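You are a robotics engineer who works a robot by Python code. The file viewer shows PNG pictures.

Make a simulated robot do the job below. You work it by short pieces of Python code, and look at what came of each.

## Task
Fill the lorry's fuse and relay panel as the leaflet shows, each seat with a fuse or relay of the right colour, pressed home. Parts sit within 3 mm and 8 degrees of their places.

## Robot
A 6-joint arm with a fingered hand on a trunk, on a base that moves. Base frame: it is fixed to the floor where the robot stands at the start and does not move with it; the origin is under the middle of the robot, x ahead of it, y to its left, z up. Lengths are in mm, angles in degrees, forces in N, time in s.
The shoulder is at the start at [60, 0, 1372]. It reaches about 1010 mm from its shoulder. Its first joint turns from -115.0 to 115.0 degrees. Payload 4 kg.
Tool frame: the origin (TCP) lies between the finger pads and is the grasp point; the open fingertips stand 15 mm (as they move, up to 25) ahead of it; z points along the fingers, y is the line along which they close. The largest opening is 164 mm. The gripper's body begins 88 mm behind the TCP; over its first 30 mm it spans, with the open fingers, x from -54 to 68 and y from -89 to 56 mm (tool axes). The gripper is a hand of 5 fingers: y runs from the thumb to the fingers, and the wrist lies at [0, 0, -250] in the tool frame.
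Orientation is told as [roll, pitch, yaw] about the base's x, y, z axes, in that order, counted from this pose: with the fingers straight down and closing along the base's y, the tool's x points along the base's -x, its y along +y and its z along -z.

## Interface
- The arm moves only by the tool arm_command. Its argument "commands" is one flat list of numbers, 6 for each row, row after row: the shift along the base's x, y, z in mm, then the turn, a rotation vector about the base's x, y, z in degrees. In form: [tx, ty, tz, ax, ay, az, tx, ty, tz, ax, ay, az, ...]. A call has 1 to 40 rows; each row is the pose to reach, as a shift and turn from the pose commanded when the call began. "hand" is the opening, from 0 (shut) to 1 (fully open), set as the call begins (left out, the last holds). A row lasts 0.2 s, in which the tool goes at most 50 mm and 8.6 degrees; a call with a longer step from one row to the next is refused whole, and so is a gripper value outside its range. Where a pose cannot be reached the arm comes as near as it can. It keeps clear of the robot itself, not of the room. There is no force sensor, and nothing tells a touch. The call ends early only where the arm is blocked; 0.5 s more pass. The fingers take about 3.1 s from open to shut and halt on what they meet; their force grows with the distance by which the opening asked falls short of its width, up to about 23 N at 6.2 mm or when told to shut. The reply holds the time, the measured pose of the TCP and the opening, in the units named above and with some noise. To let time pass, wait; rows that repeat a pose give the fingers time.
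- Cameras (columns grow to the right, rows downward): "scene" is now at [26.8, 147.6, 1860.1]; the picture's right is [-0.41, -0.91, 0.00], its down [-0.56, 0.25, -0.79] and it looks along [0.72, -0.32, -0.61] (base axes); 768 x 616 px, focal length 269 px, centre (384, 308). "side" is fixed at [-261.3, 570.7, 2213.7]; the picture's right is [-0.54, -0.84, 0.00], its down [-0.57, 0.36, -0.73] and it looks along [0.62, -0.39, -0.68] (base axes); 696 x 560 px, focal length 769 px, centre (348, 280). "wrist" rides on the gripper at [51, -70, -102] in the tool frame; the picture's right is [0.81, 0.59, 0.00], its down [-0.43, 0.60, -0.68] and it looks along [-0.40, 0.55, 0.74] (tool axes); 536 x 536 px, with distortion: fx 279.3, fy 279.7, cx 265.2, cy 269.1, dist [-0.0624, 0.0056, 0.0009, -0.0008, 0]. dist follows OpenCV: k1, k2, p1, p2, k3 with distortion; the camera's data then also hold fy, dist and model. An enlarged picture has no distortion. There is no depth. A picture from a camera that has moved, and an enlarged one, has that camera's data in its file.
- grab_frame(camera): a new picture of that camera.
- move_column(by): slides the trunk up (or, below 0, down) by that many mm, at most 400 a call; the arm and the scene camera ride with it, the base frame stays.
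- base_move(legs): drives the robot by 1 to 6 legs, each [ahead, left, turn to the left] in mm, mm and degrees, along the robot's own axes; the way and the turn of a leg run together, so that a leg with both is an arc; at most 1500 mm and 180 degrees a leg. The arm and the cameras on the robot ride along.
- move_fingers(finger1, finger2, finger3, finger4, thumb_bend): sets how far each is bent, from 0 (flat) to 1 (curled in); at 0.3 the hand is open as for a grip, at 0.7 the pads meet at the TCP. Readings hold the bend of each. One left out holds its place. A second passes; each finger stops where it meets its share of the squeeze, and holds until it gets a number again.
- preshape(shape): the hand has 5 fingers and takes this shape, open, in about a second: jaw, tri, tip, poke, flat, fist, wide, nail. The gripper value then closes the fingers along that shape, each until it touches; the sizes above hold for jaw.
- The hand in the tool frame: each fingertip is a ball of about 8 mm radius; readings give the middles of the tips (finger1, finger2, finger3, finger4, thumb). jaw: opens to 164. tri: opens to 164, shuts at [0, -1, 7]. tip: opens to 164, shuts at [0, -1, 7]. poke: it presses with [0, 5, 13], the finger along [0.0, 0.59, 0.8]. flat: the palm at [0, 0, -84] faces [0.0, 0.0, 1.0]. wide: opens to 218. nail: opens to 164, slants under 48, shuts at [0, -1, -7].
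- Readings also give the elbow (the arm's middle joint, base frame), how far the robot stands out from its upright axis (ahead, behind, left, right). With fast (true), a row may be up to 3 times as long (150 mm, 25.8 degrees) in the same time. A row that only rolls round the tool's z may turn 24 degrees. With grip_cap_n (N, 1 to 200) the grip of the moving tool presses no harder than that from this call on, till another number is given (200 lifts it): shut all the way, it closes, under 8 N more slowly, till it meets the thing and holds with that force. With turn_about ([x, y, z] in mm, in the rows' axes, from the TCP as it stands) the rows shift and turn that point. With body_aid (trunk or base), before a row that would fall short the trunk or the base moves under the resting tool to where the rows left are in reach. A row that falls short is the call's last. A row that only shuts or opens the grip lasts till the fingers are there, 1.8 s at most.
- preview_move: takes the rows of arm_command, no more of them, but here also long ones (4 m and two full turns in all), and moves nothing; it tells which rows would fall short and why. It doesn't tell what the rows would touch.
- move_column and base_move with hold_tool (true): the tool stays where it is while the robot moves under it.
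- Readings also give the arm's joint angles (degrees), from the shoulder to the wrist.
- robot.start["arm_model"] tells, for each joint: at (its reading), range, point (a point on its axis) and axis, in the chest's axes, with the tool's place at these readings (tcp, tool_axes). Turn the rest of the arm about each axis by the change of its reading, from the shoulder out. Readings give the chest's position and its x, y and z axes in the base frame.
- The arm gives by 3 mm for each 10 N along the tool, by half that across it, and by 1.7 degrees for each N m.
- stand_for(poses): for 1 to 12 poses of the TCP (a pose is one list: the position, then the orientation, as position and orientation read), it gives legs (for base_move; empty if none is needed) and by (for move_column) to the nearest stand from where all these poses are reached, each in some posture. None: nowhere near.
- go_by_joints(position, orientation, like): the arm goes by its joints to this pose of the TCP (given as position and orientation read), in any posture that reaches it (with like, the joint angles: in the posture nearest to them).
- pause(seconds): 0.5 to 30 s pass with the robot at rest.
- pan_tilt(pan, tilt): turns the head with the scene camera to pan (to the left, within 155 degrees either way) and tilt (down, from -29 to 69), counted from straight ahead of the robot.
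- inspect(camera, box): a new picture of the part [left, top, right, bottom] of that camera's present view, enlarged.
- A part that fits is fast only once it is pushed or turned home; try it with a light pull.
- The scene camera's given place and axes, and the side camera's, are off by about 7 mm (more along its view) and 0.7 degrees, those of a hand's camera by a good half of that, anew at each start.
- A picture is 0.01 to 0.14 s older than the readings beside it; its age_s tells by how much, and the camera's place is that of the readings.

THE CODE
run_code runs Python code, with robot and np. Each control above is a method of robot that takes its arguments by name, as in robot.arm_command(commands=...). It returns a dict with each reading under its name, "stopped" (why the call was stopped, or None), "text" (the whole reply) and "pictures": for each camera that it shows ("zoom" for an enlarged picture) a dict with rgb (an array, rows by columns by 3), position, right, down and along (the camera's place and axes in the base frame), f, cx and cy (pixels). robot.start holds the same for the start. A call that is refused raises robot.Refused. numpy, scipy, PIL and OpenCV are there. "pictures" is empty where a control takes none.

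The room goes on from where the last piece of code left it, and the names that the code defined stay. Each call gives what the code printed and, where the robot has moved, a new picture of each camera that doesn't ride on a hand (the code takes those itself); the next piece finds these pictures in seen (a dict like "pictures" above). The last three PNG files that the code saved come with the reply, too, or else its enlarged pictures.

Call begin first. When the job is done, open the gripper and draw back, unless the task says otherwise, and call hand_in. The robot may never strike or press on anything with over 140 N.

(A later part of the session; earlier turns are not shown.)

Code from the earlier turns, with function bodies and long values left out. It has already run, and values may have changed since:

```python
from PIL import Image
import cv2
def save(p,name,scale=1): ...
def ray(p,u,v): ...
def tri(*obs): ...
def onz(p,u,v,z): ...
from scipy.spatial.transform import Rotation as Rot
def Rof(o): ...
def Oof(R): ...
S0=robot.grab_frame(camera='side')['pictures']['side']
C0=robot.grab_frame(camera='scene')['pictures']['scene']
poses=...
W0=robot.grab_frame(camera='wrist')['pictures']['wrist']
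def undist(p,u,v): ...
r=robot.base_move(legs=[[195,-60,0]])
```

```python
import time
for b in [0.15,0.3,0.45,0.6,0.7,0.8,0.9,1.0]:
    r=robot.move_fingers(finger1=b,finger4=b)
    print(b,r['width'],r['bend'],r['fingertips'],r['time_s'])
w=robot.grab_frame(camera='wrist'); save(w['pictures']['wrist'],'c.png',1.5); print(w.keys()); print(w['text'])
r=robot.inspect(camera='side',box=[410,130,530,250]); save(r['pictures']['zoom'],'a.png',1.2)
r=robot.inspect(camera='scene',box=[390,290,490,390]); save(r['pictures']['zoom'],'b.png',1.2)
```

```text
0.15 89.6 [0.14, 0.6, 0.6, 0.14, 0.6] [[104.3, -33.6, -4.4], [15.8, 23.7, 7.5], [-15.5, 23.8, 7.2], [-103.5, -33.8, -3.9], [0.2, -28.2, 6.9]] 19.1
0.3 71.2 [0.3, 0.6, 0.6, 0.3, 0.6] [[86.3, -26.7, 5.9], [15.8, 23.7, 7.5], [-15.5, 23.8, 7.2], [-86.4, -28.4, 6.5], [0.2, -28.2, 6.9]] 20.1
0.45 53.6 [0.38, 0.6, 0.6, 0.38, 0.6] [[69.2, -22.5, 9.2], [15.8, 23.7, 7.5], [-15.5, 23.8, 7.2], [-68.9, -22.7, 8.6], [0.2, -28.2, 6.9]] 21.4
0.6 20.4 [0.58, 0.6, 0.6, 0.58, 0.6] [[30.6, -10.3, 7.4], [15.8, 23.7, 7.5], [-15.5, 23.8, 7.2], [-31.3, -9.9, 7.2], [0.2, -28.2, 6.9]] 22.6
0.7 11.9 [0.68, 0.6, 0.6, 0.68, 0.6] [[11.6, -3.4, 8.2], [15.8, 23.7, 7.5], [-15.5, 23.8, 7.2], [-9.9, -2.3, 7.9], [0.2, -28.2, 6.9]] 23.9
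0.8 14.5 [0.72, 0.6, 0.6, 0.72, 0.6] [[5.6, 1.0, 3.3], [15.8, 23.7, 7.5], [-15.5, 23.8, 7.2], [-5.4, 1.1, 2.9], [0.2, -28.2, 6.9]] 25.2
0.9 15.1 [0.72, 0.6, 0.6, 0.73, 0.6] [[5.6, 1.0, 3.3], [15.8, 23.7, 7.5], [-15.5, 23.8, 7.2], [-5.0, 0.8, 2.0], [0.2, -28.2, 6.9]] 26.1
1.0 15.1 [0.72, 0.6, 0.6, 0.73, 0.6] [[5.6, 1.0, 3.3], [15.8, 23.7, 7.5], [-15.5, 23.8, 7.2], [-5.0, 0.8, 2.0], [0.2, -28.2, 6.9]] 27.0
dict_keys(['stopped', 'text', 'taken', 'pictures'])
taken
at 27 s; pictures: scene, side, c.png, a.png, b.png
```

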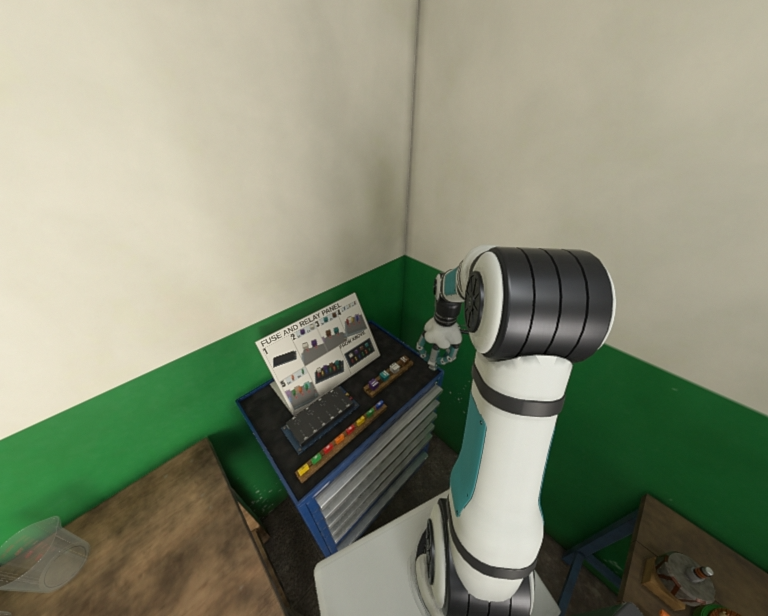

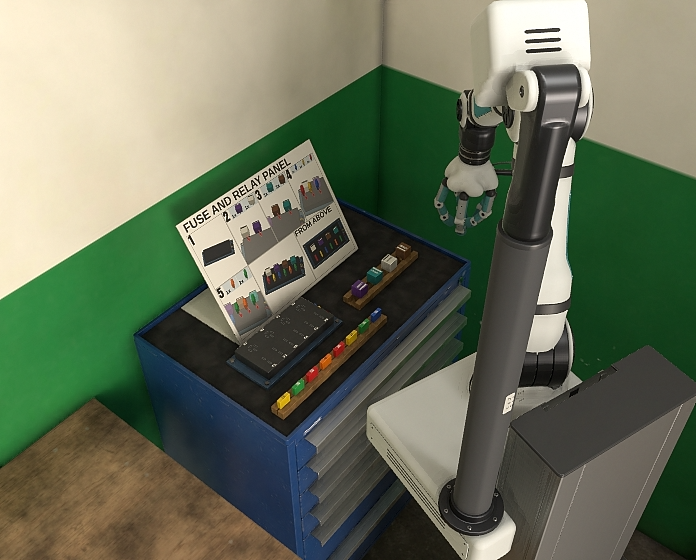

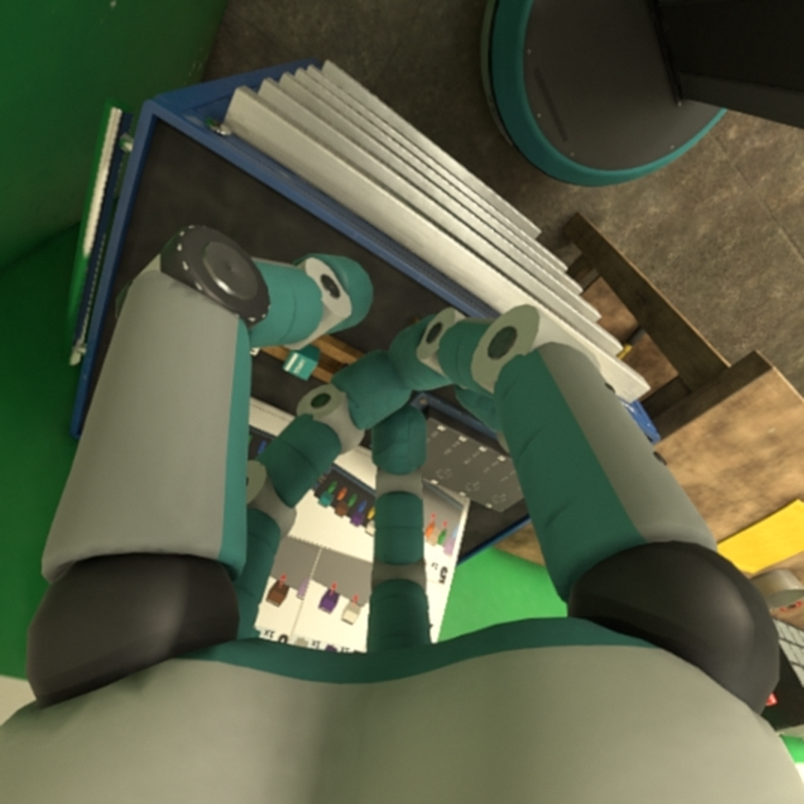

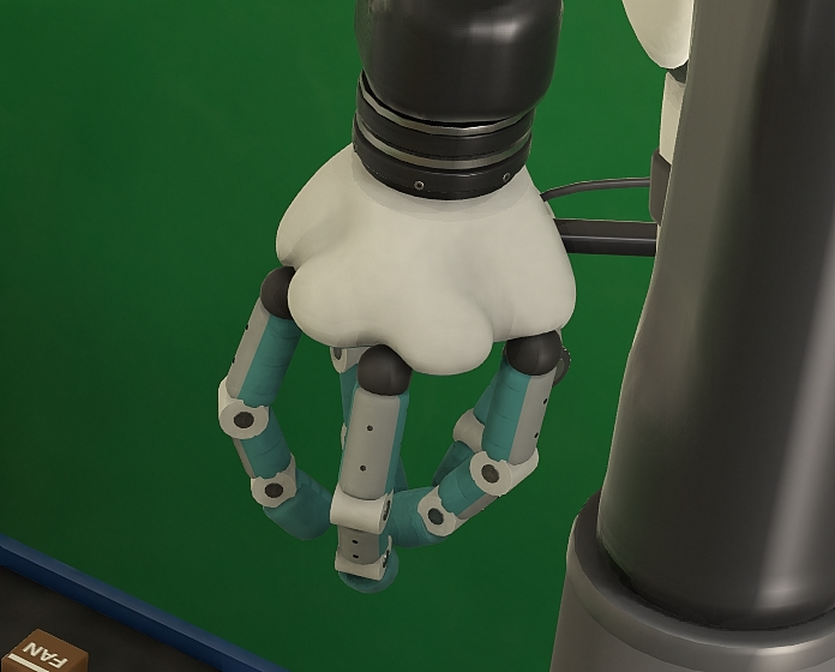

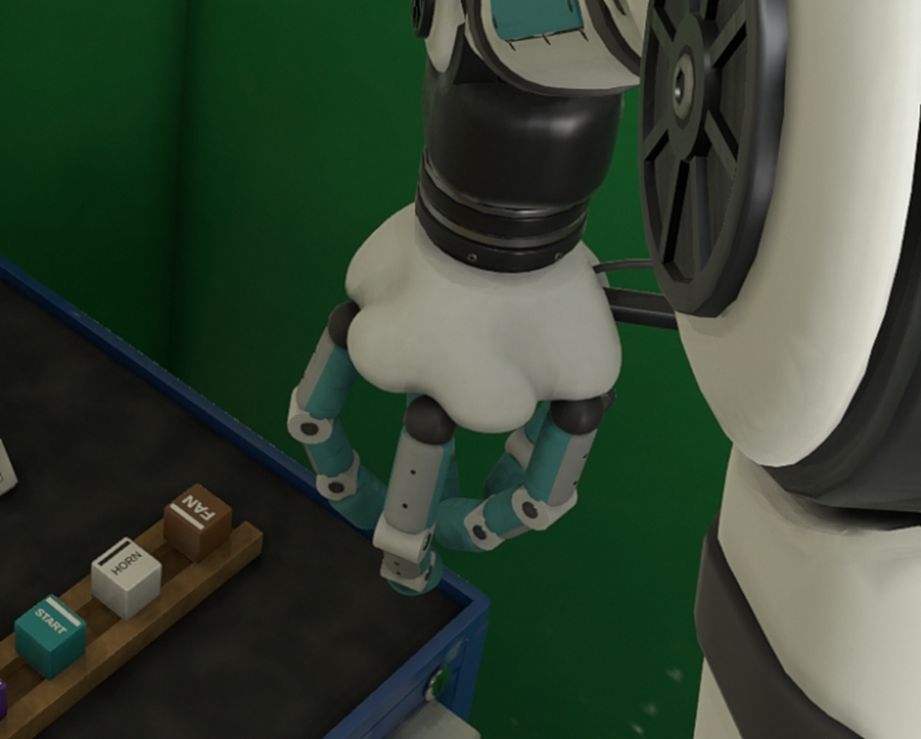

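```python
def fp(r): print(r['width'],r['bend'],r['fingertips'],r['time_s'])
r=robot.move_fingers(finger1=0.0,finger2=0.4,finger3=0.4,thumb_bend=0.4); fp(r)
for i in range(2):
    r=robot.pause(seconds=1); fp(r)
w=robot.grab_frame(camera='wrist'); save(w['pictures']['wrist'],'b.png',1.5)
r=robot.move_fingers(finger2=0.62,finger3=0.62,thumb_bend=0.62); fp(r)
r=robot.pause(seconds=1); fp(r)
w=robot.grab_frame(camera='wrist'); save(w['pictures']['wrist'],'c.png',1.5)
r=robot.inspect(camera='side',box=[410,130,530,250]); save(r['pictures']['zoom'],'a.png',1.2)
```

```text
55.5 [0.5, 0.44, 0.44, 0.89, 0.42] [[42.4, -14.2, 15.4], [35.0, 48.5, 8.0], [-35.3, 47.8, 8.1], [19.6, 6.0, -23.8], [0.9, -68.6, 5.4]] 28.3
78.6 [0.31, 0.4, 0.4, 0.96, 0.42] [[83.5, -27.3, 8.7], [40.8, 56.3, 5.9], [-41.1, 56.3, 5.5], [20.7, 5.6, -38.2], [0.9, -68.6, 5.4]] 29.3
101.2 [0.09, 0.4, 0.4, 1.0, 0.42] [[110.1, -35.7, -9.2], [40.8, 56.3, 5.9], [-41.1, 56.3, 5.5], [19.8, 5.6, -47.9], [0.9, -68.6, 5.4]] 30.3
97.2 [0.08, 0.54, 0.54, 1.0, 0.62] [[110.5, -35.4, -10.3], [22.8, 32.8, 9.4], [-23.5, 31.6, 9.6], [19.8, 5.6, -47.9], [0.0, -25.1, 7.2]] 31.5
97.2 [0.08, 0.62, 0.62, 1.0, 0.62] [[110.5, -35.4, -10.3], [13.8, 19.6, 5.7], [-13.5, 19.9, 6.3], [19.8, 5.6, -47.9], [0.1, -24.4, 5.6]] 32.5
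at 32 s; pictures: scene, side, b.png, c.png, a.png
```

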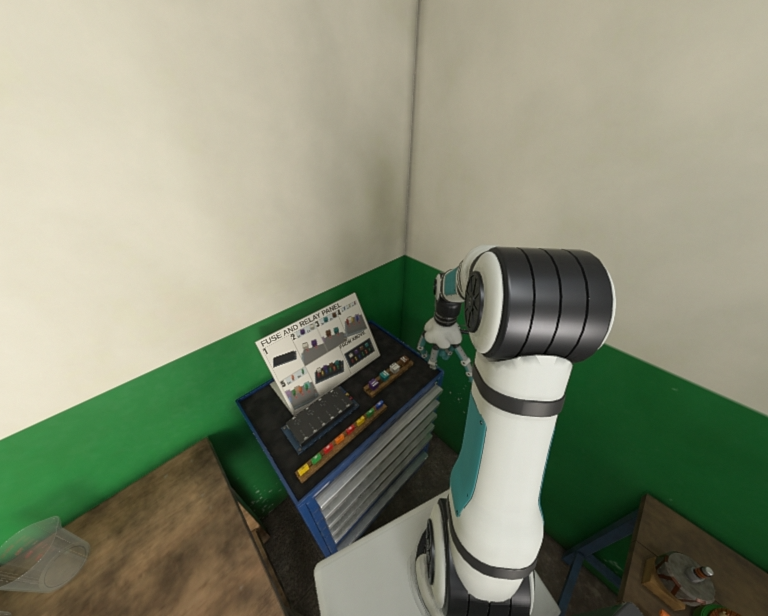

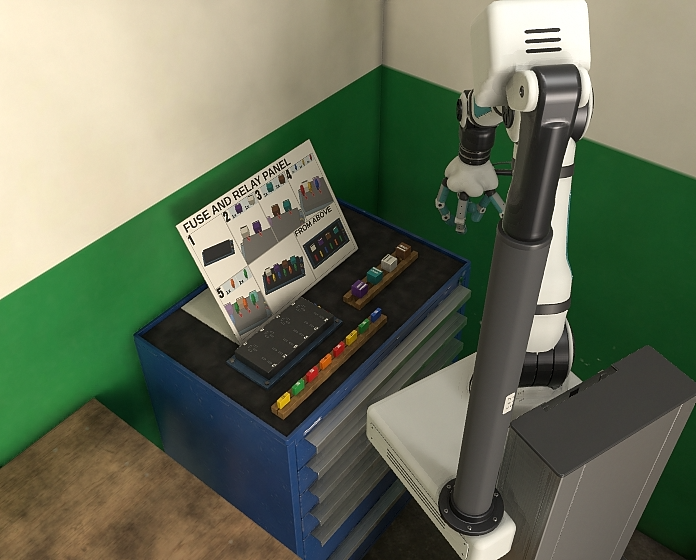

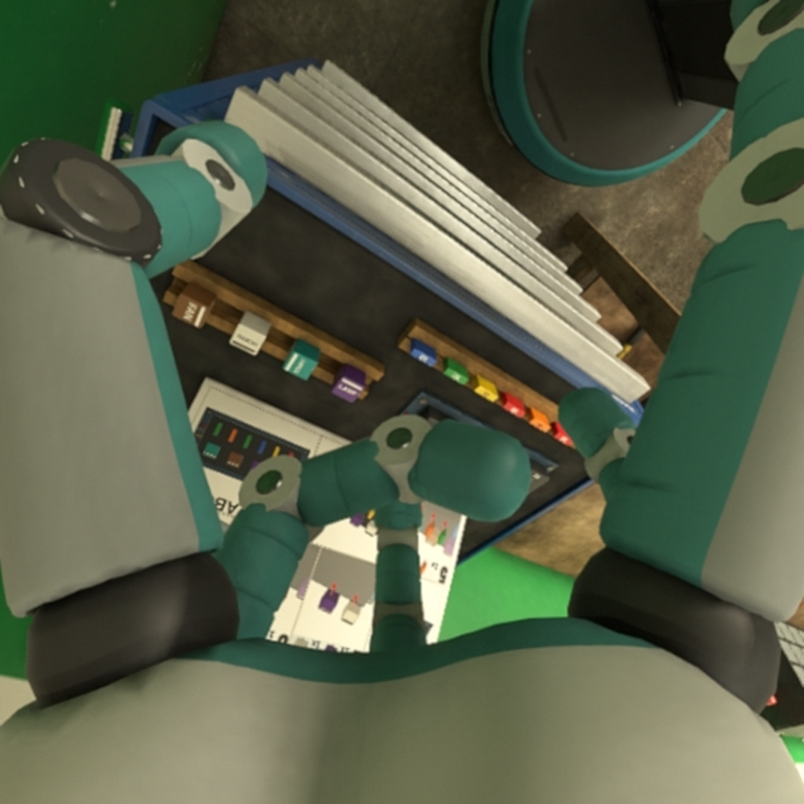

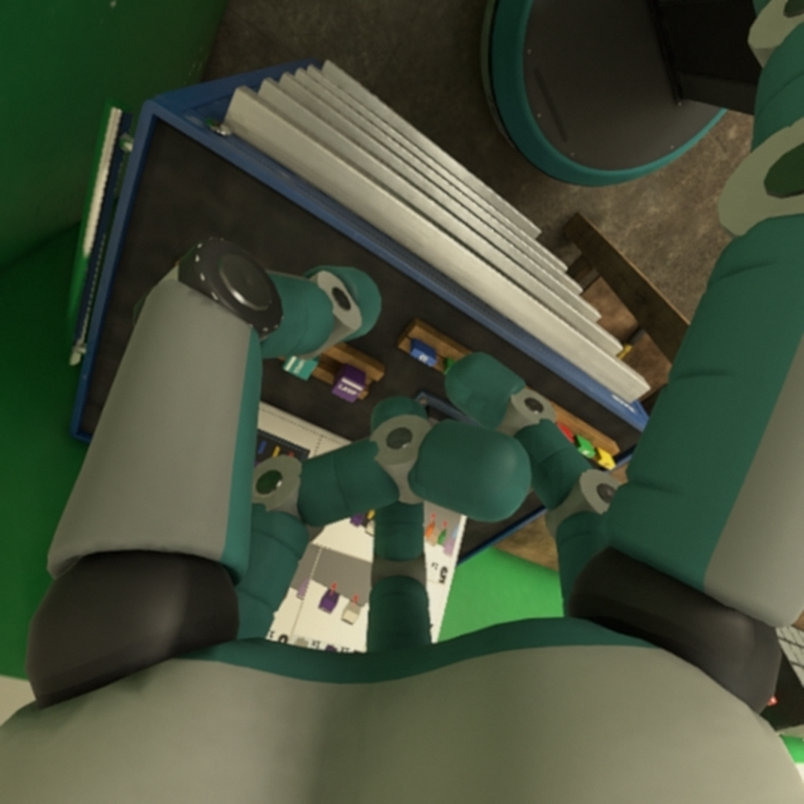

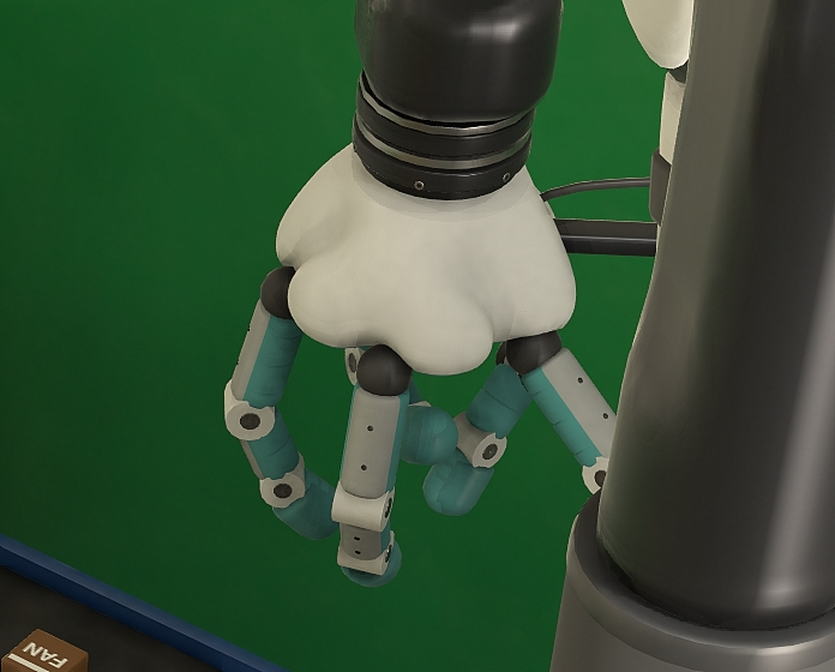

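```python
TH=np.radians(16.5); U=np.array([np.cos(TH),np.sin(TH),0]); V=np.array([-np.sin(TH),np.cos(TH),0]); Z=np.array([0,0,1.])
def W(u,v,z): return U*u+V*v+Z*z
def UV(X): X=np.asarray(X,float); return np.array([X@U,X@V,X[2]])
last={}
def upd(r):
    global last; last=r
    if r.get('stopped'): print('STOPPED',r['stopped'])
    return r
def rd(t=0.5): return upd(robot.pause(seconds=t))
def pose(): return np.array(last['position'],float),Rof(last['orientation'])
def rows_for(dp,rv,step=30,astep=7.5,hold=1):
    n=int(max(1,np.ceil(np.linalg.norm(dp)/step),np.ceil(np.linalg.norm(rv)/astep)))
    s=np.arange(1,n+1)/n
    return [list(dp*k)+list(rv*k) for k in s]+[list(dp)+list(rv)]*hold
def rel(dp,rv=(0,0,0),step=30,astep=7.5,hold=1,**kw):
    rows=rows_for(np.array(dp,float),np.array(rv,float),step,astep,hold)
    assert len(rows)<=40,len(rows)
    return upd(robot.arm_command(commands=[float(x) for row in rows for x in row],**kw))
def goto(p,yaw,rp=(0,0),step=30,astep=7.5,fix=0,**kw):
    p=np.array(p,float); Rt=Rof([rp[0],rp[1],yaw])
    p0,Rc=pose()
    rv=Rot.from_matrix(Rt@Rc.T).as_rotvec(degrees=True)
    r=rel(p-p0,rv,step,astep,**kw)
    for i in range(fix):
        p0,Rc=pose(); rv=Rot.from_matrix(Rt@Rc.T).as_rotvec(degrees=True)
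        if np.linalg.norm(p-p0)<0.5 and np.linalg.norm(rv)<0.25: break
        r=rel(p-p0,rv)
    return r
def st(): print('t',last['time_s'],'uvz',UV(last['position']),'ori',last['orientation'],'w',last['width'],'j',last['joint angles'],'chest',last['chest position'])
r=upd(robot.move_fingers(finger4=0.0,finger2=0.3,finger3=0.3,thumb_bend=0.3)); rd(4); fp(last)
goto(W(700,-200,1200),-30); st()
goto(W(720,-150,1130),-73.5); st()
w=robot.grab_frame(camera='wrist'); save(w['pictures']['wrist'],'c.png',1.5)
z=robot.inspect(camera='wrist',box=[178,178,356,356])['pictures']['zoom']; save(z,'b.png',1.5)
np.set_printoptions(precision=4)
print({k:v for k,v in w['pictures']['wrist'].items() if k!='rgb'}); print({k:v for k,v in z.items() if k!='rgb'})
np.set_printoptions(precision=1)
```

```text
108.7 [0.08, 0.3, 0.3, 0.03, 0.3] [[110.5, -35.4, -10.3], [53.3, 73.2, 6.0], [-51.9, 73.5, 5.6], [-111.5, -36.3, -9.4], [0.8, -89.8, 6.1]] 37.7
t 41.0 uvz [ 700.1 -200.7 1199. ] ori [-0.1, -0.1, -29.9] w 108.7 j [-7.8, 18.5, 0.0, 114.0, -0.2, 47.4, -52.1] chest [199.2, -57.6, 1370.4]
t 42.6 uvz [ 719.8 -149.6 1130.8] ori [0.0, 0.2, -73.7] w 108.7 j [-13.8, 27.6, 0.0, 112.4, 0.5, 39.8, -2.7] chest [199.6, -57.1, 1370.4]
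{'position': array([ 650.7,   88.9, 1232.5]), 'right': array([0.3404, 0.9403, 0.0042]), 'down': array([ 0.6919, -0.2534,  0.676 ]), 'along': array([ 0.6367, -0.2272, -0.7369]), 'f': 279.3, 'cx': 265.2, 'cy': 269.1, 'fy': 279.7, 'dist': array([-0.0624,  0.0056,  0.0009, -0.0008,  0.    ]), 'model': 'radial', 'age_s': 0.136}
{'position': array([ 650.7,   88.9, 1232.5]), 'right': array([0.3404, 0.9403, 0.0042]), 'down': array([ 0.6919, -0.2534,  0.676 ]), 'along': array([ 0.6367, -0.2272, -0.7369]), 'f': 829.6, 'cx': 262.1, 'cy': 274.7, 'age_s': 0.136}
at 43 s; pictures: scene, side, c.png, b.png
```

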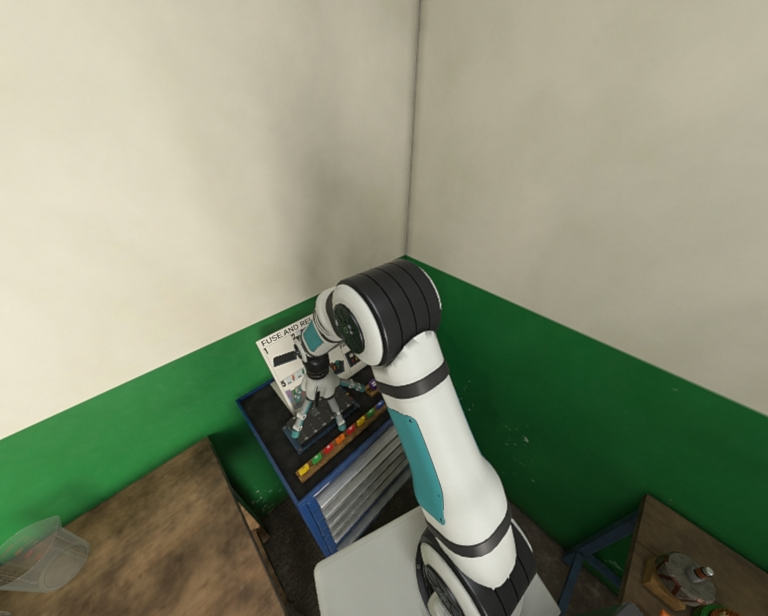

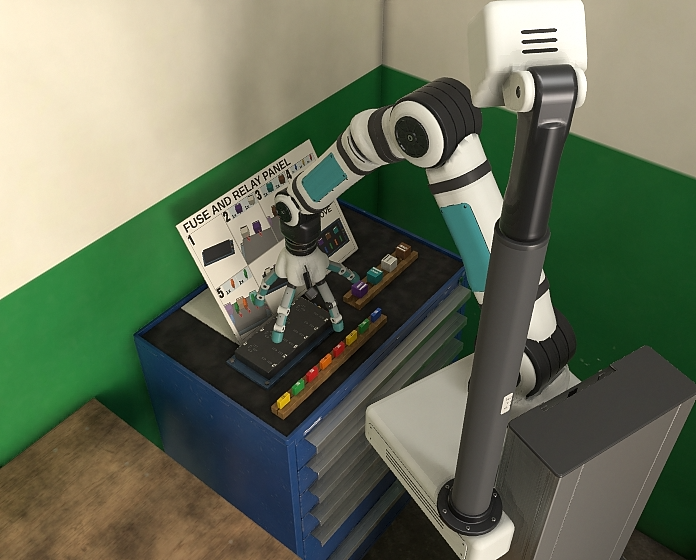

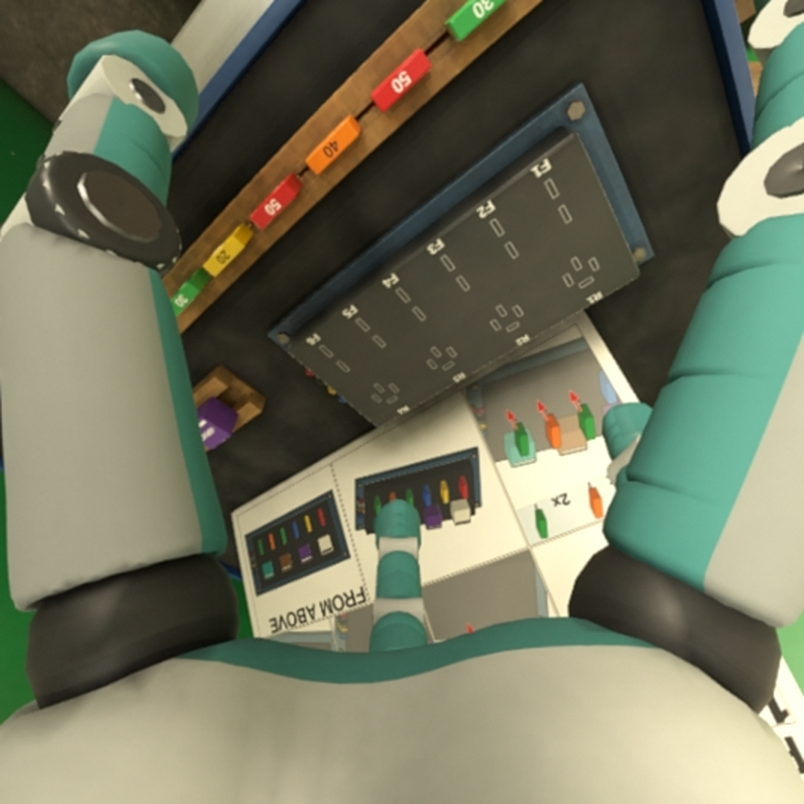

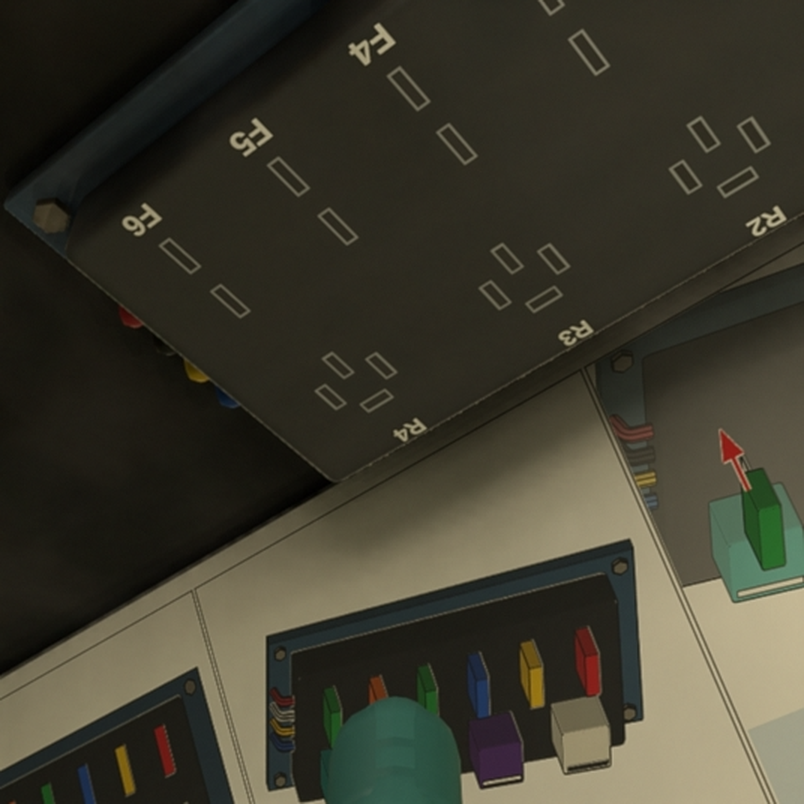

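```python
def snap(box=(0,0,536,536),n=3,cam='wrist'):
    l,t,rr,b=box; sx=(rr-l)/n; sy=(b-t)/n; tiles=[]
    S={'wrist':(536,536),'side':(696,560),'scene':(768,616)}[cam]
    for j in range(n):
        for i in range(n):
            m=6 if n>1 else 0
            bx=[max(0,l+i*sx-m),max(0,t+j*sy-m),min(S[0],l+(i+1)*sx+m),min(S[1],t+(j+1)*sy+m)]
            tiles.append(robot.inspect(camera=cam,box=[int(round(x)) for x in bx])['pictures']['zoom'])
    F=max(t['f'] for t in tiles)
    x0=min((0-t['cx'])/t['f'] for t in tiles); x1=max((t['rgb'].shape[1]-t['cx'])/t['f'] for t in tiles)
    y0=min((0-t['cy'])/t['f'] for t in tiles); y1=max((t['rgb'].shape[0]-t['cy'])/t['f'] for t in tiles)
    Wd=int((x1-x0)*F);H=int((y1-y0)*F);cx=-x0*F;cy=-y0*F
    acc=np.zeros((H,Wd,3),np.float32);ws=np.zeros((H,Wd),np.float32)
    for t in tiles:
        s=F/t['f'];M=np.array([[s,0,cx-s*t['cx']],[0,s,cy-s*t['cy']]])
        h,w_=t['rgb'].shape[:2]
        wt=np.minimum.outer(np.minimum(np.arange(h),np.arange(h)[::-1]),np.minimum(np.arange(w_),np.arange(w_)[::-1])).astype(np.float32)**2
        a=cv2.warpAffine(t['rgb'].astype(np.float32),M,(Wd,H),flags=cv2.INTER_LINEAR,borderMode=cv2.BORDER_REPLICATE); k=cv2.warpAffine(wt,M,(Wd,H))
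        acc+=a*k[...,None];ws+=k
    t=tiles[0]
    return dict(rgb=(acc/np.maximum(ws,1e-6)[...,None]).clip(0,255).astype(np.uint8),f=F,cx=cx,cy=cy,position=np.array(t['position']),right=np.array(t['right']),down=np.array(t['down']),along=np.array(t['along']),tcp=np.array(last['position']),ori=np.array(last['orientation']),tips=np.array(last['fingertips']),joints=np.array(last['joint angles']))
def proj(p,X):
    d=np.asarray(X,float)-p['position']; z=d@p['along']
    return np.stack([d@p['right']/z*p['f']+p['cx'],d@p['down']/z*p['f']+p['cy']],-1)
def ortho(p,u0,u1,v0,v1,z,s=4):
    # picture: up = +u, left = +v
    uu=u1-np.arange(int((u1-u0)*s))/s; vv=v1-np.arange(int((v1-v0)*s))/s
    X=uu[:,None,None]*U+vv[None,:,None]*V+z*Z
    m=proj(p,X).astype(np.float32)
    return cv2.remap(p['rgb'],m[...,0],m[...,1],cv2.INTER_LINEAR)
def sv(a,name): Image.fromarray(a).save(name)
views=[]
t0=time.time()
rd(); views.append(snap()); print(time.time()-t0,views[-1]['rgb'].shape,views[-1]['f'])
for (u,v,z,yaw) in [(735,-170,1085,-73.5),(735,-110,1090,-110),(690,-140,1110,-30),(680,-140,1120,16.5)]:
    goto(W(u,v,z),yaw); rd(); st(); views.append(snap())
sv(np.vstack([ortho(p,680,840,-280,-20,1012,3) for p in views[:3]]),'a.png')
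sv(np.vstack([ortho(p,680,840,-280,-20,1012,3) for p in views[3:]]),'b.png')
save(views[-1],'c.png',0.6)
```

```text
7.6315553188323975 (1691, 1691, 3) 775.8
t 44.6 uvz [ 736.7 -170.1 1084.8] ori [0.0, -0.3, -73.6] w 108.7 j [-11.8, 34.9, 0.0, 108.8, -0.4, 36.1, -4.2] chest [199.6, -57.3, 1370.4]
t 46.5 uvz [ 734.4 -110.1 1090.9] ori [0.2, -0.1, -109.6] w 108.7 j [-18.6, 33.7, 0.0, 109.7, -0.2, 36.3, 38.6] chest [199.5, -58.5, 1371.8]
t 49.9 uvz [ 689.9 -139.6 1108.4] ori [-0.3, 0.1, -30.1] w 108.7 j [-15.1, 26.9, 0.0, 118.1, -0.2, 35.3, -44.4] chest [199.3, -58.8, 1371.8]
t 52.1 uvz [ 679.9 -140.8 1120.2] ori [0.2, 0.2, 16.2] w 108.7 j [-14.9, 24.4, 0.0, 120.0, 0.3, 35.8, -91.4] chest [199.2, -58.8, 1371.8]
at 52 s; pictures: scene, side, a.png, b.png, c.png
```

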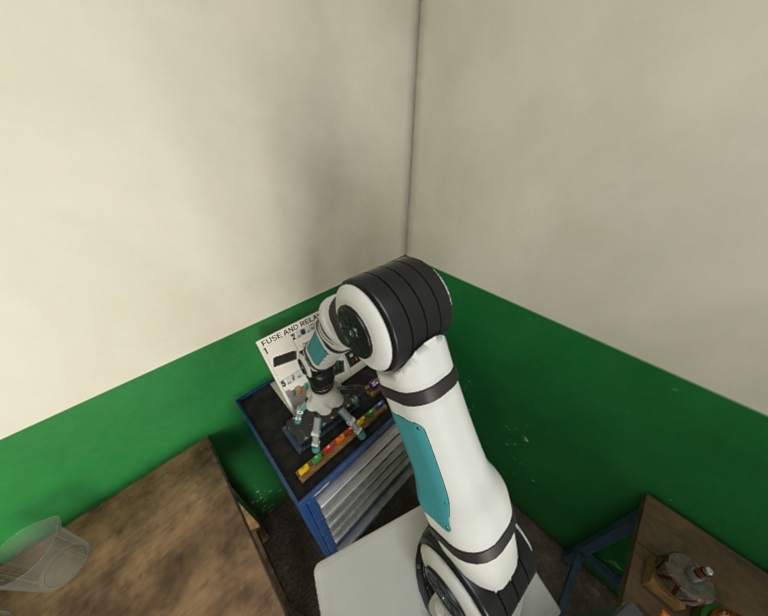

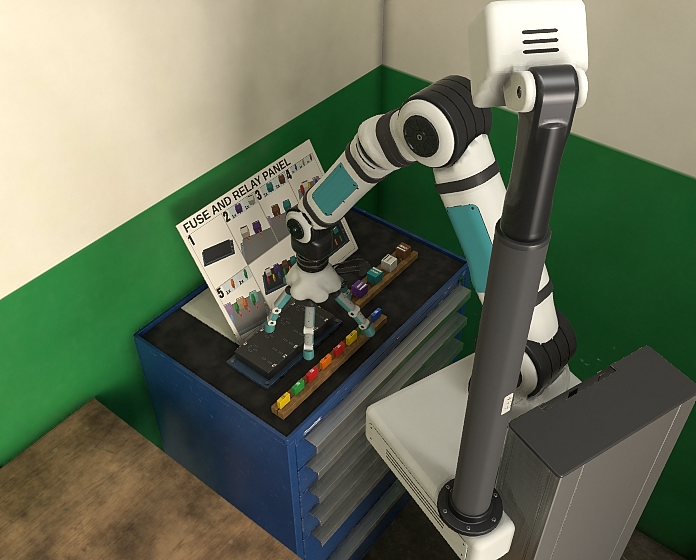

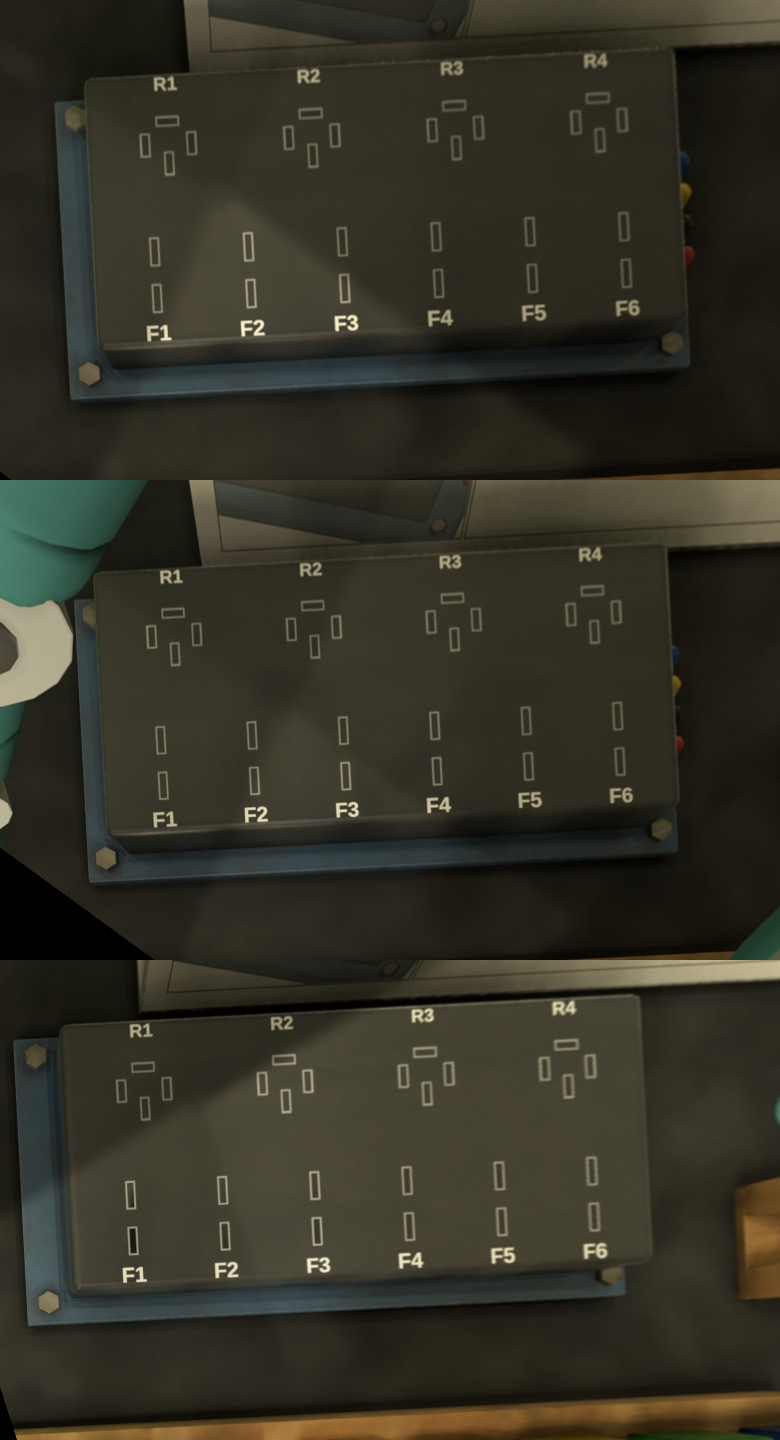

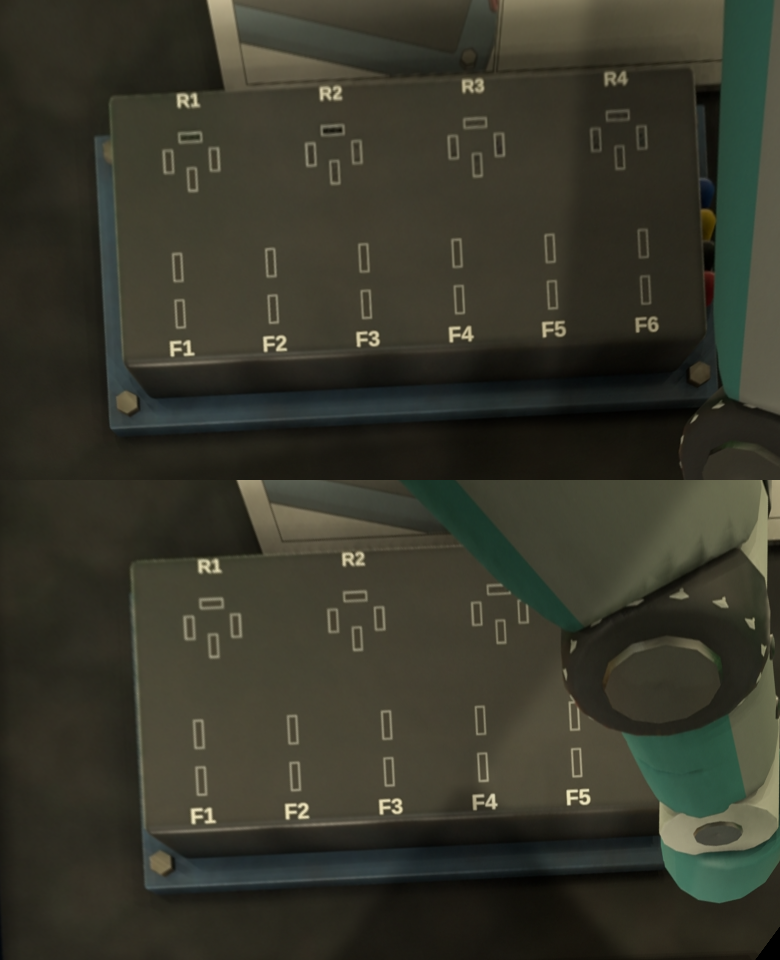

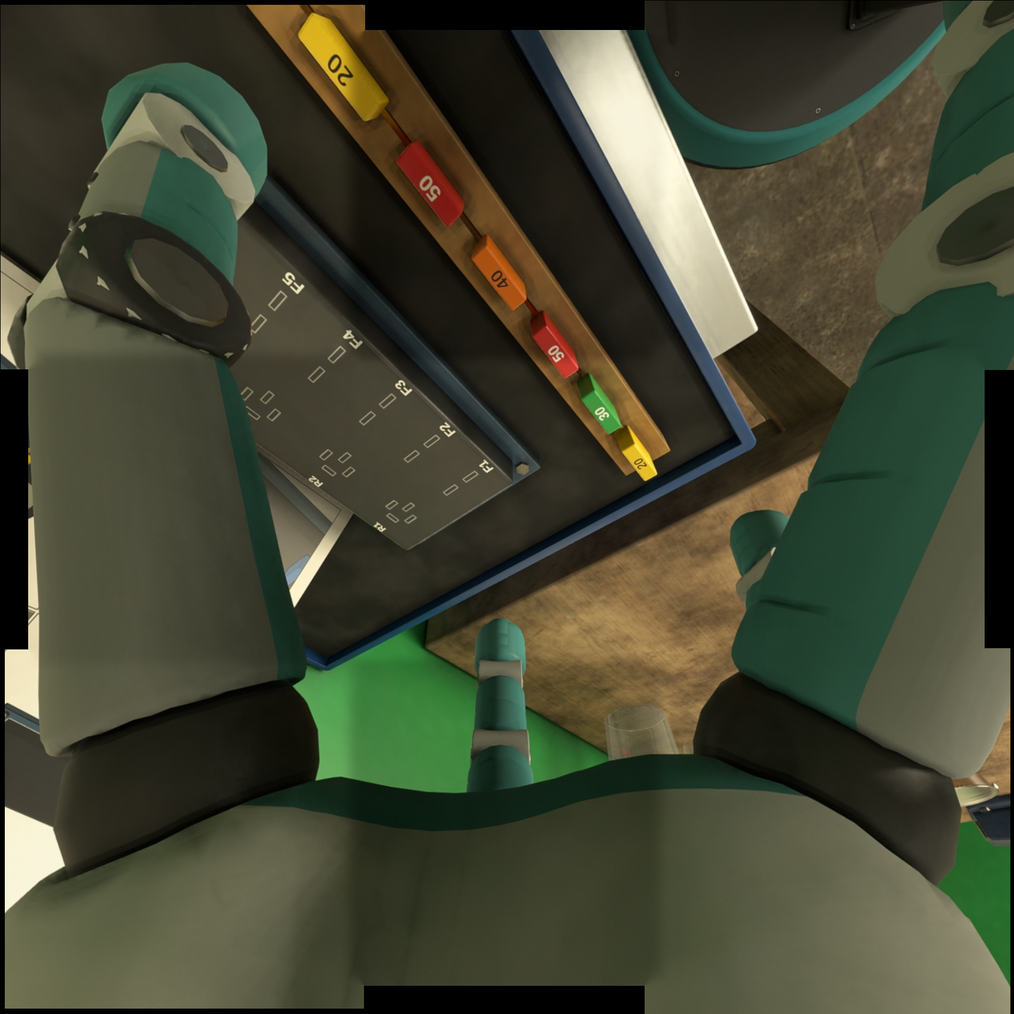

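```python
def detect_slots(p,z,reg=(690,840,-280,-20),s=6):
    u0,u1,v0,v1=reg
    im=ortho(p,u0,u1,v0,v1,z,s); g=cv2.cvtColor(im,cv2.COLOR_RGB2GRAY).astype(np.float32)
    g=cv2.GaussianBlur(g,(0,0),0.8)
    op=cv2.morphologyEx(g,cv2.MORPH_OPEN,np.ones((s*2+1,s*2+1),np.uint8))
    th=(g-op)/(op+15)
    out=[]
    for thr in (0.2,0.3,0.45):
        m=(th>thr).astype(np.uint8)
        cs,hh=cv2.findContours(m,cv2.RETR_CCOMP,cv2.CHAIN_APPROX_NONE)
        for c,h in zip(cs,hh[0]):
            if h[3]>=0: continue
            (x,y),(a,b),ang=cv2.minAreaRect(c); L,Wd=max(a,b)/s,min(a,b)/s
            if 6.5<L<11.5 and 2.4<Wd<4.6 and cv2.contourArea(c)>0.82*a*b and h[2]>=0:
                M=cv2.moments(c); x,y=M['m10']/M['m00'],M['m01']/M['m00']
                X=W(u1-y/s,v1-x/s,z)
                for o in out:
                    if np.linalg.norm(o[0][0]-X)<1: o.append((X,L,Wd));break
                else: out.append([(X,L,Wd)])
    return [(np.mean([a[0] for a in o],0),np.mean([a[1] for a in o]),np.mean([a[2] for a in o])) for o in out]
dets=[detect_slots(p,1002) for p in views]
for d in dets: print(len(d))
for X,L,Wd in sorted(dets[1],key=lambda a:-UV(a[0])[1]): print(UV(X),round(L,1),round(Wd,1))
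for d in dets: print(UV(sorted(d,key=lambda a:-UV(a[0])[1])[0][0]))
```

```text
28
28
28
28
19
[ 795.   -67.6 1002. ] 8.6 3.9
[ 758.6  -70.8 1002. ] 10.2 3.7
[ 742.6  -71.7 1002. ] 10.2 3.7
[ 803.4  -75.2 1002. ] 8.4 4.0
[ 788.9  -75.9 1002. ] 8.7 3.7
[ 795.9  -83.5 1002. ] 8.5 3.9
[ 760.3 -103.  1002. ] 10.3 3.7
[ 744.3 -103.9 1002. ] 10.2 3.7
[ 797.7 -116.8 1002. ] 8.6 3.9
[ 806.  -124.4 1002. ] 8.5 4.0
[ 791.5 -125.1 1002. ] 8.7 3.7
[ 798.5 -132.8 1002. ] 8.6 3.9
[ 762.  -135.2 1002. ] 10.3 3.8
[ 746. -136. 1002.] 10.3 3.8
[ 800.3 -166.1 1002. ] 8.6 3.9
[ 763.7 -167.4 1002. ] 10.3 3.8
[ 747.6 -168.3 1002. ] 10.3 3.8
[ 808.7 -173.7 1002. ] 8.5 4.0
[ 794.1 -174.4 1002. ] 8.7 3.8
[ 801.1 -182.1 1002. ] 8.6 3.9
[ 765.4 -199.7 1002. ] 10.3 3.8
[ 749.4 -200.5 1002. ] 10.3 3.8
[ 802.9 -215.4 1002. ] 8.6 3.9
[ 811.3 -223.  1002. ] 8.5 4.0
[ 796.7 -223.8 1002. ] 8.7 3.8
[ 803.8 -231.4 1002. ] 8.6 4.0
[ 767.1 -231.9 1002. ] 10.4 3.9
[ 751.  -232.7 1002. ] 10.3 3.9
[ 798.1  -66.8 1002. ]
[ 795.   -67.6 1002. ]
[ 801.4  -62.2 1002. ]
[ 795.4  -72.2 1002. ]
[ 798.6  -76.9 1002. ]
at 52 s; pictures: none, as the robot has not moved
```

```python
for (u,v,z,yaw,rp) in [(690,-150,1130,-73.5,(0,15)),(690,-150,1130,-73.5,(15,-12)),(690,-130,1130,-73.5,(-18,-5)),(690,-120,1140,-130,(0,0)),(700,-100,1160,-170,(0,0))]:
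    goto(W(u,v,z),yaw,rp); rd(); st(); views.append(snap())
    dets.append(detect_slots(views[-1],1002)); print(len(dets[-1]))
save(views[-1],'c.png',0.6)
```

```text
t 55.5 uvz [ 689.9 -150.8 1129.8] ori [-0.1, 14.5, -73.3] w 108.7 j [-6.1, 26.0, 0.0, 116.8, 21.7, 41.9, -27.4] chest [199.8, -57.9, 1371.6]
28
t 57.4 uvz [ 690.  -148.6 1129.9] ori [15.1, -11.7, -73.3] w 108.7 j [-20.7, 18.8, 0.0, 130.0, -37.8, 20.5, 36.9] chest [199.0, -58.3, 1371.3]
28
t 59.6 uvz [ 689.4 -127.7 1131.3] ori [-18.3, -5.0, -73.7] w 108.7 j [-18.5, 34.8, 0.0, 102.6, -4.5, 61.0, 5.9] chest [199.7, -57.8, 1371.3]
26
t 62.3 uvz [ 691.3 -122.6 1139.9] ori [0.3, 0.1, -129.9] w 108.7 j [-17.3, 23.0, 0.0, 118.2, -0.2, 38.6, 57.4] chest [199.3, -58.0, 1371.3]
28
t 64.3 uvz [ 700.1  -99.7 1158.4] ori [0.3, -0.1, -169.9] w 108.7 j [-20.1, 22.1, 0.0, 115.8, -0.3, 42.1, 100.4] chest [199.2, -57.8, 1371.3]
28
at 64 s; pictures: scene, side, c.png
```

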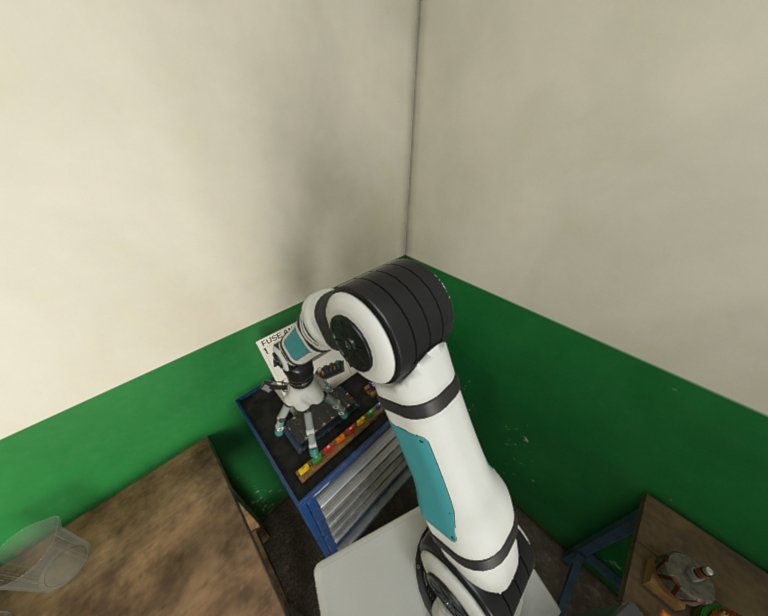

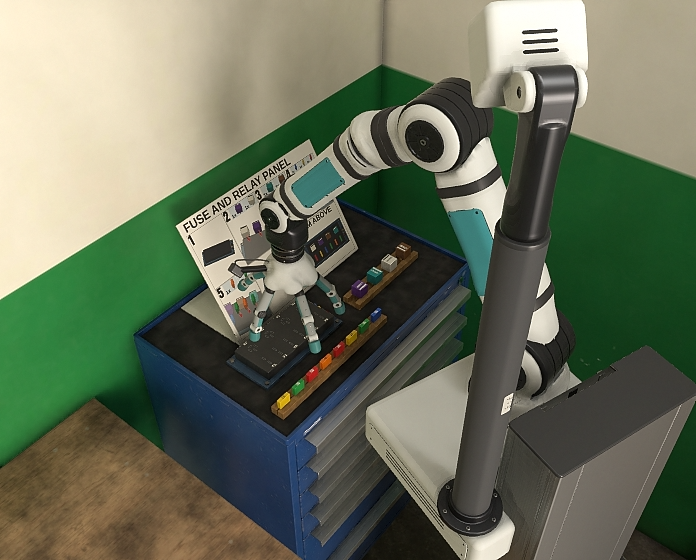

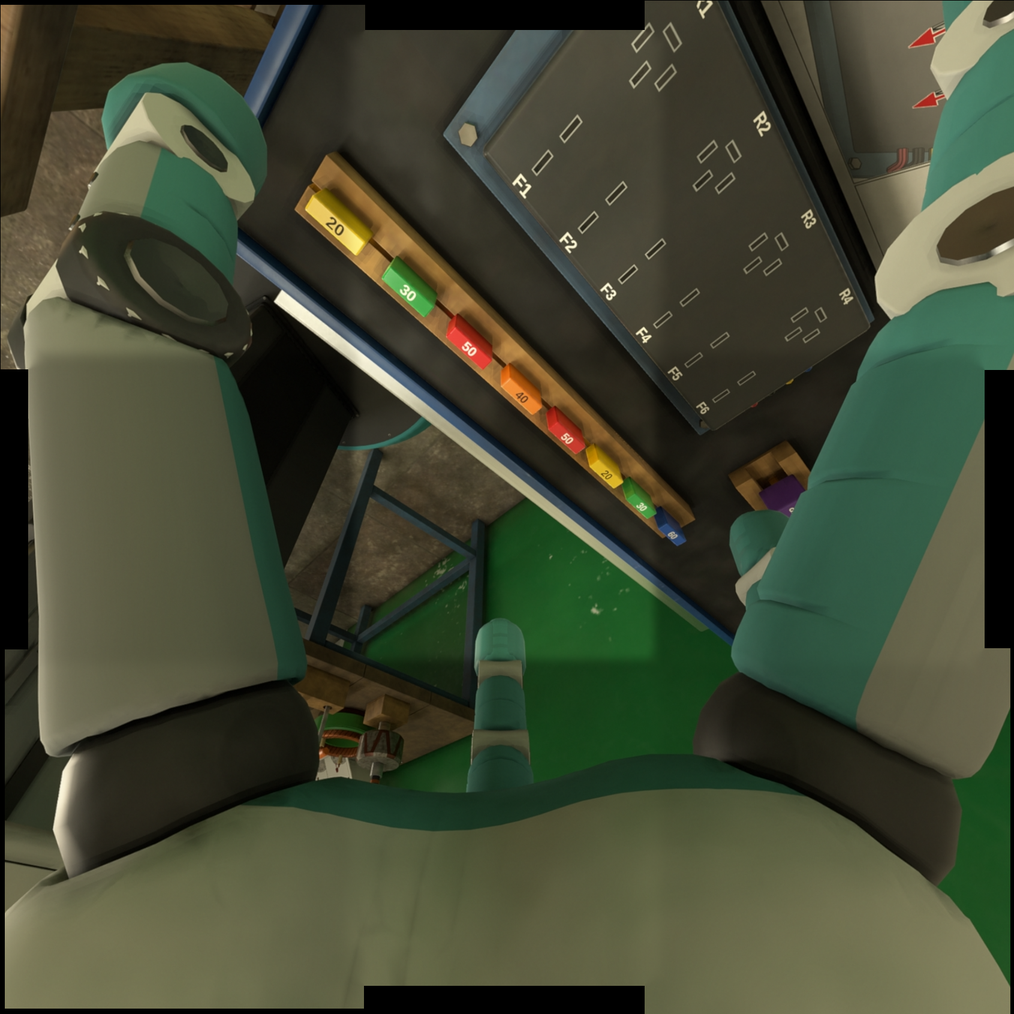

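```python
from scipy.optimize import least_squares
ref=np.array([d[0] for d in sorted(dets[1],key=lambda a:-UV(a[0])[1])])
def match(P,ref,tol=2.5,rng=25):
    best=None
    for a in P[:6]:
        for b in ref:
            t=b-a
            if np.linalg.norm(t[:2])>rng: continue
            D=np.linalg.norm((P+t)[:,None,:2]-ref[None,:,:2],axis=2); sc=(D.min(1)<4).sum()-0.01*np.linalg.norm(t[:2])
            if best is None or sc>best[0]: best=(sc,D)
    D=best[1]; ok=D.min(1)<4; idx=D.argmin(1)
    for it in range(2):
        if ok.sum()>=4:
            M,_=cv2.estimateAffinePartial2D(P[ok,:2],ref[idx[ok],:2],method=cv2.LMEDS)
            Q=P[:,:2]@M[:,:2].T+M[:,2]
            D=np.linalg.norm(Q[:,None]-ref[None,:,:2],axis=2); ok=D.min(1)<tol; idx=D.argmin(1)
    return ok,idx
obs=[]
for p,d in zip(views,dets):
    P=np.array([a[0] for a in d]); ok,idx=match(P,ref); obs.append((idx[ok],proj(p,P[ok]))); print(ok.sum(),end=' ')
def camR(p): return np.array([p['right'],p['down'],p['along']]).T
# nominal mount
mts=[(Rof(p['ori']).T@(p['position']-p['tcp']),Rof(p['ori']).T@camR(p)) for p in views]
np.set_printoptions(precision=3); print(np.array([m[0] for m in mts])); print(mts[0][1])
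tn=np.mean([m[0] for m in mts],0); Rn=Rot.from_matrix([m[1] for m in mts]).mean().as_matrix()
def rvm(x): return Rot.from_rotvec(x,degrees=True).as_matrix()
def corr(p,he,dv=np.zeros(6)):
    Rt=camR(p)@Rn.T; tt=p['position']-Rt@tn
    Rt=rvm(dv[3:])@Rt; tt=tt+dv[:3]
    Rc=Rt@Rn@rvm(he[3:]); q=dict(p); q['position']=tt+Rt@(tn+he[:3]); q['right'],q['down'],q['along']=Rc.T; q['Rt']=Rt;q['tt']=tt
    return q
nv=len(views)
def res(x):
    he=x[:6]; z0=x[6]; P=np.c_[x[7:63].reshape(-1,2),np.full(28,z0)]; dv=x[63:].reshape(-1,6); r=[]
    for p,(i,uv),d in zip(views,obs,dv): r.append(((proj(corr(p,he,d),P[i])-uv)/0.4).ravel()); r.append(d/np.array([.5,.5,.5,.15,.15,.15]))
    r.append(he/np.array([4,4,4,.5,.5,.5]))
    return np.concatenate(r)
x0=np.r_[np.zeros(6),1002,ref[:,:2].ravel(),np.zeros(6*nv)]
sol=least_squares(res,x0,loss='soft_l1'); x=sol.x
cov=np.linalg.inv(sol.jac.T@sol.jac); print('he',x[:6],'z',x[6],'sd',np.sqrt(np.diag(cov))[:9],'rms',np.sqrt(np.mean(sol.fun**2)))
print(x[63:].reshape(-1,6))
HE=x[:6].copy(); ZP=x[6]; SL=np.c_[x[7:63].reshape(-1,2),np.full(28,ZP)]
cviews=[corr(p,HE,d) for p,d in zip(views,x[63:].reshape(-1,6))]
np.set_printoptions(precision=2)
```

```text
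28 28 28 28 19 28 28 26 28 28 [[  49.826  -70.425 -101.064]
 [  50.933  -72.835 -100.368]
 [  50.435  -70.957 -101.236]
 [  51.104  -71.204 -101.84 ]
 [  51.618  -70.35  -102.167]
 [  51.48   -71.21  -102.144]
 [  51.241  -71.061 -102.514]
 [  49.627  -71.336 -100.772]
 [  50.633  -70.859 -101.084]
 [  49.623  -70.337 -101.056]]
[[ 0.81  -0.432 -0.397]
 [ 0.586  0.596  0.549]
 [-0.    -0.677  0.736]]
he [-3.131  3.384 -1.812  0.154  0.162 -0.107] z 994.058559174449 sd [0.569 0.72  1.442 0.065 0.171 0.181 1.545 0.733 0.85 ] rms 0.26434312952538647
[[-0.271  0.01   0.117 -0.054 -0.02  -0.054]
 [ 1.549 -0.176  0.882 -0.04  -0.076 -0.016]
 [-0.318 -0.118  0.239 -0.003  0.011  0.026]
 [-0.543  0.072  0.099 -0.033  0.026  0.045]
 [-0.188  0.321 -0.462 -0.023  0.069  0.081]
 [-0.105  0.164 -0.328  0.043  0.037 -0.126]
 [ 0.067 -0.242 -0.775 -0.012  0.045 -0.043]
 [ 0.777 -0.402 -0.767 -0.056  0.01   0.027]
 [-0.257  0.045  0.173 -0.024 -0.026  0.061]
 [ 0.771  0.303  0.821 -0.003 -0.09   0.006]]
at 64 s; pictures: none, as the robot has not moved
```

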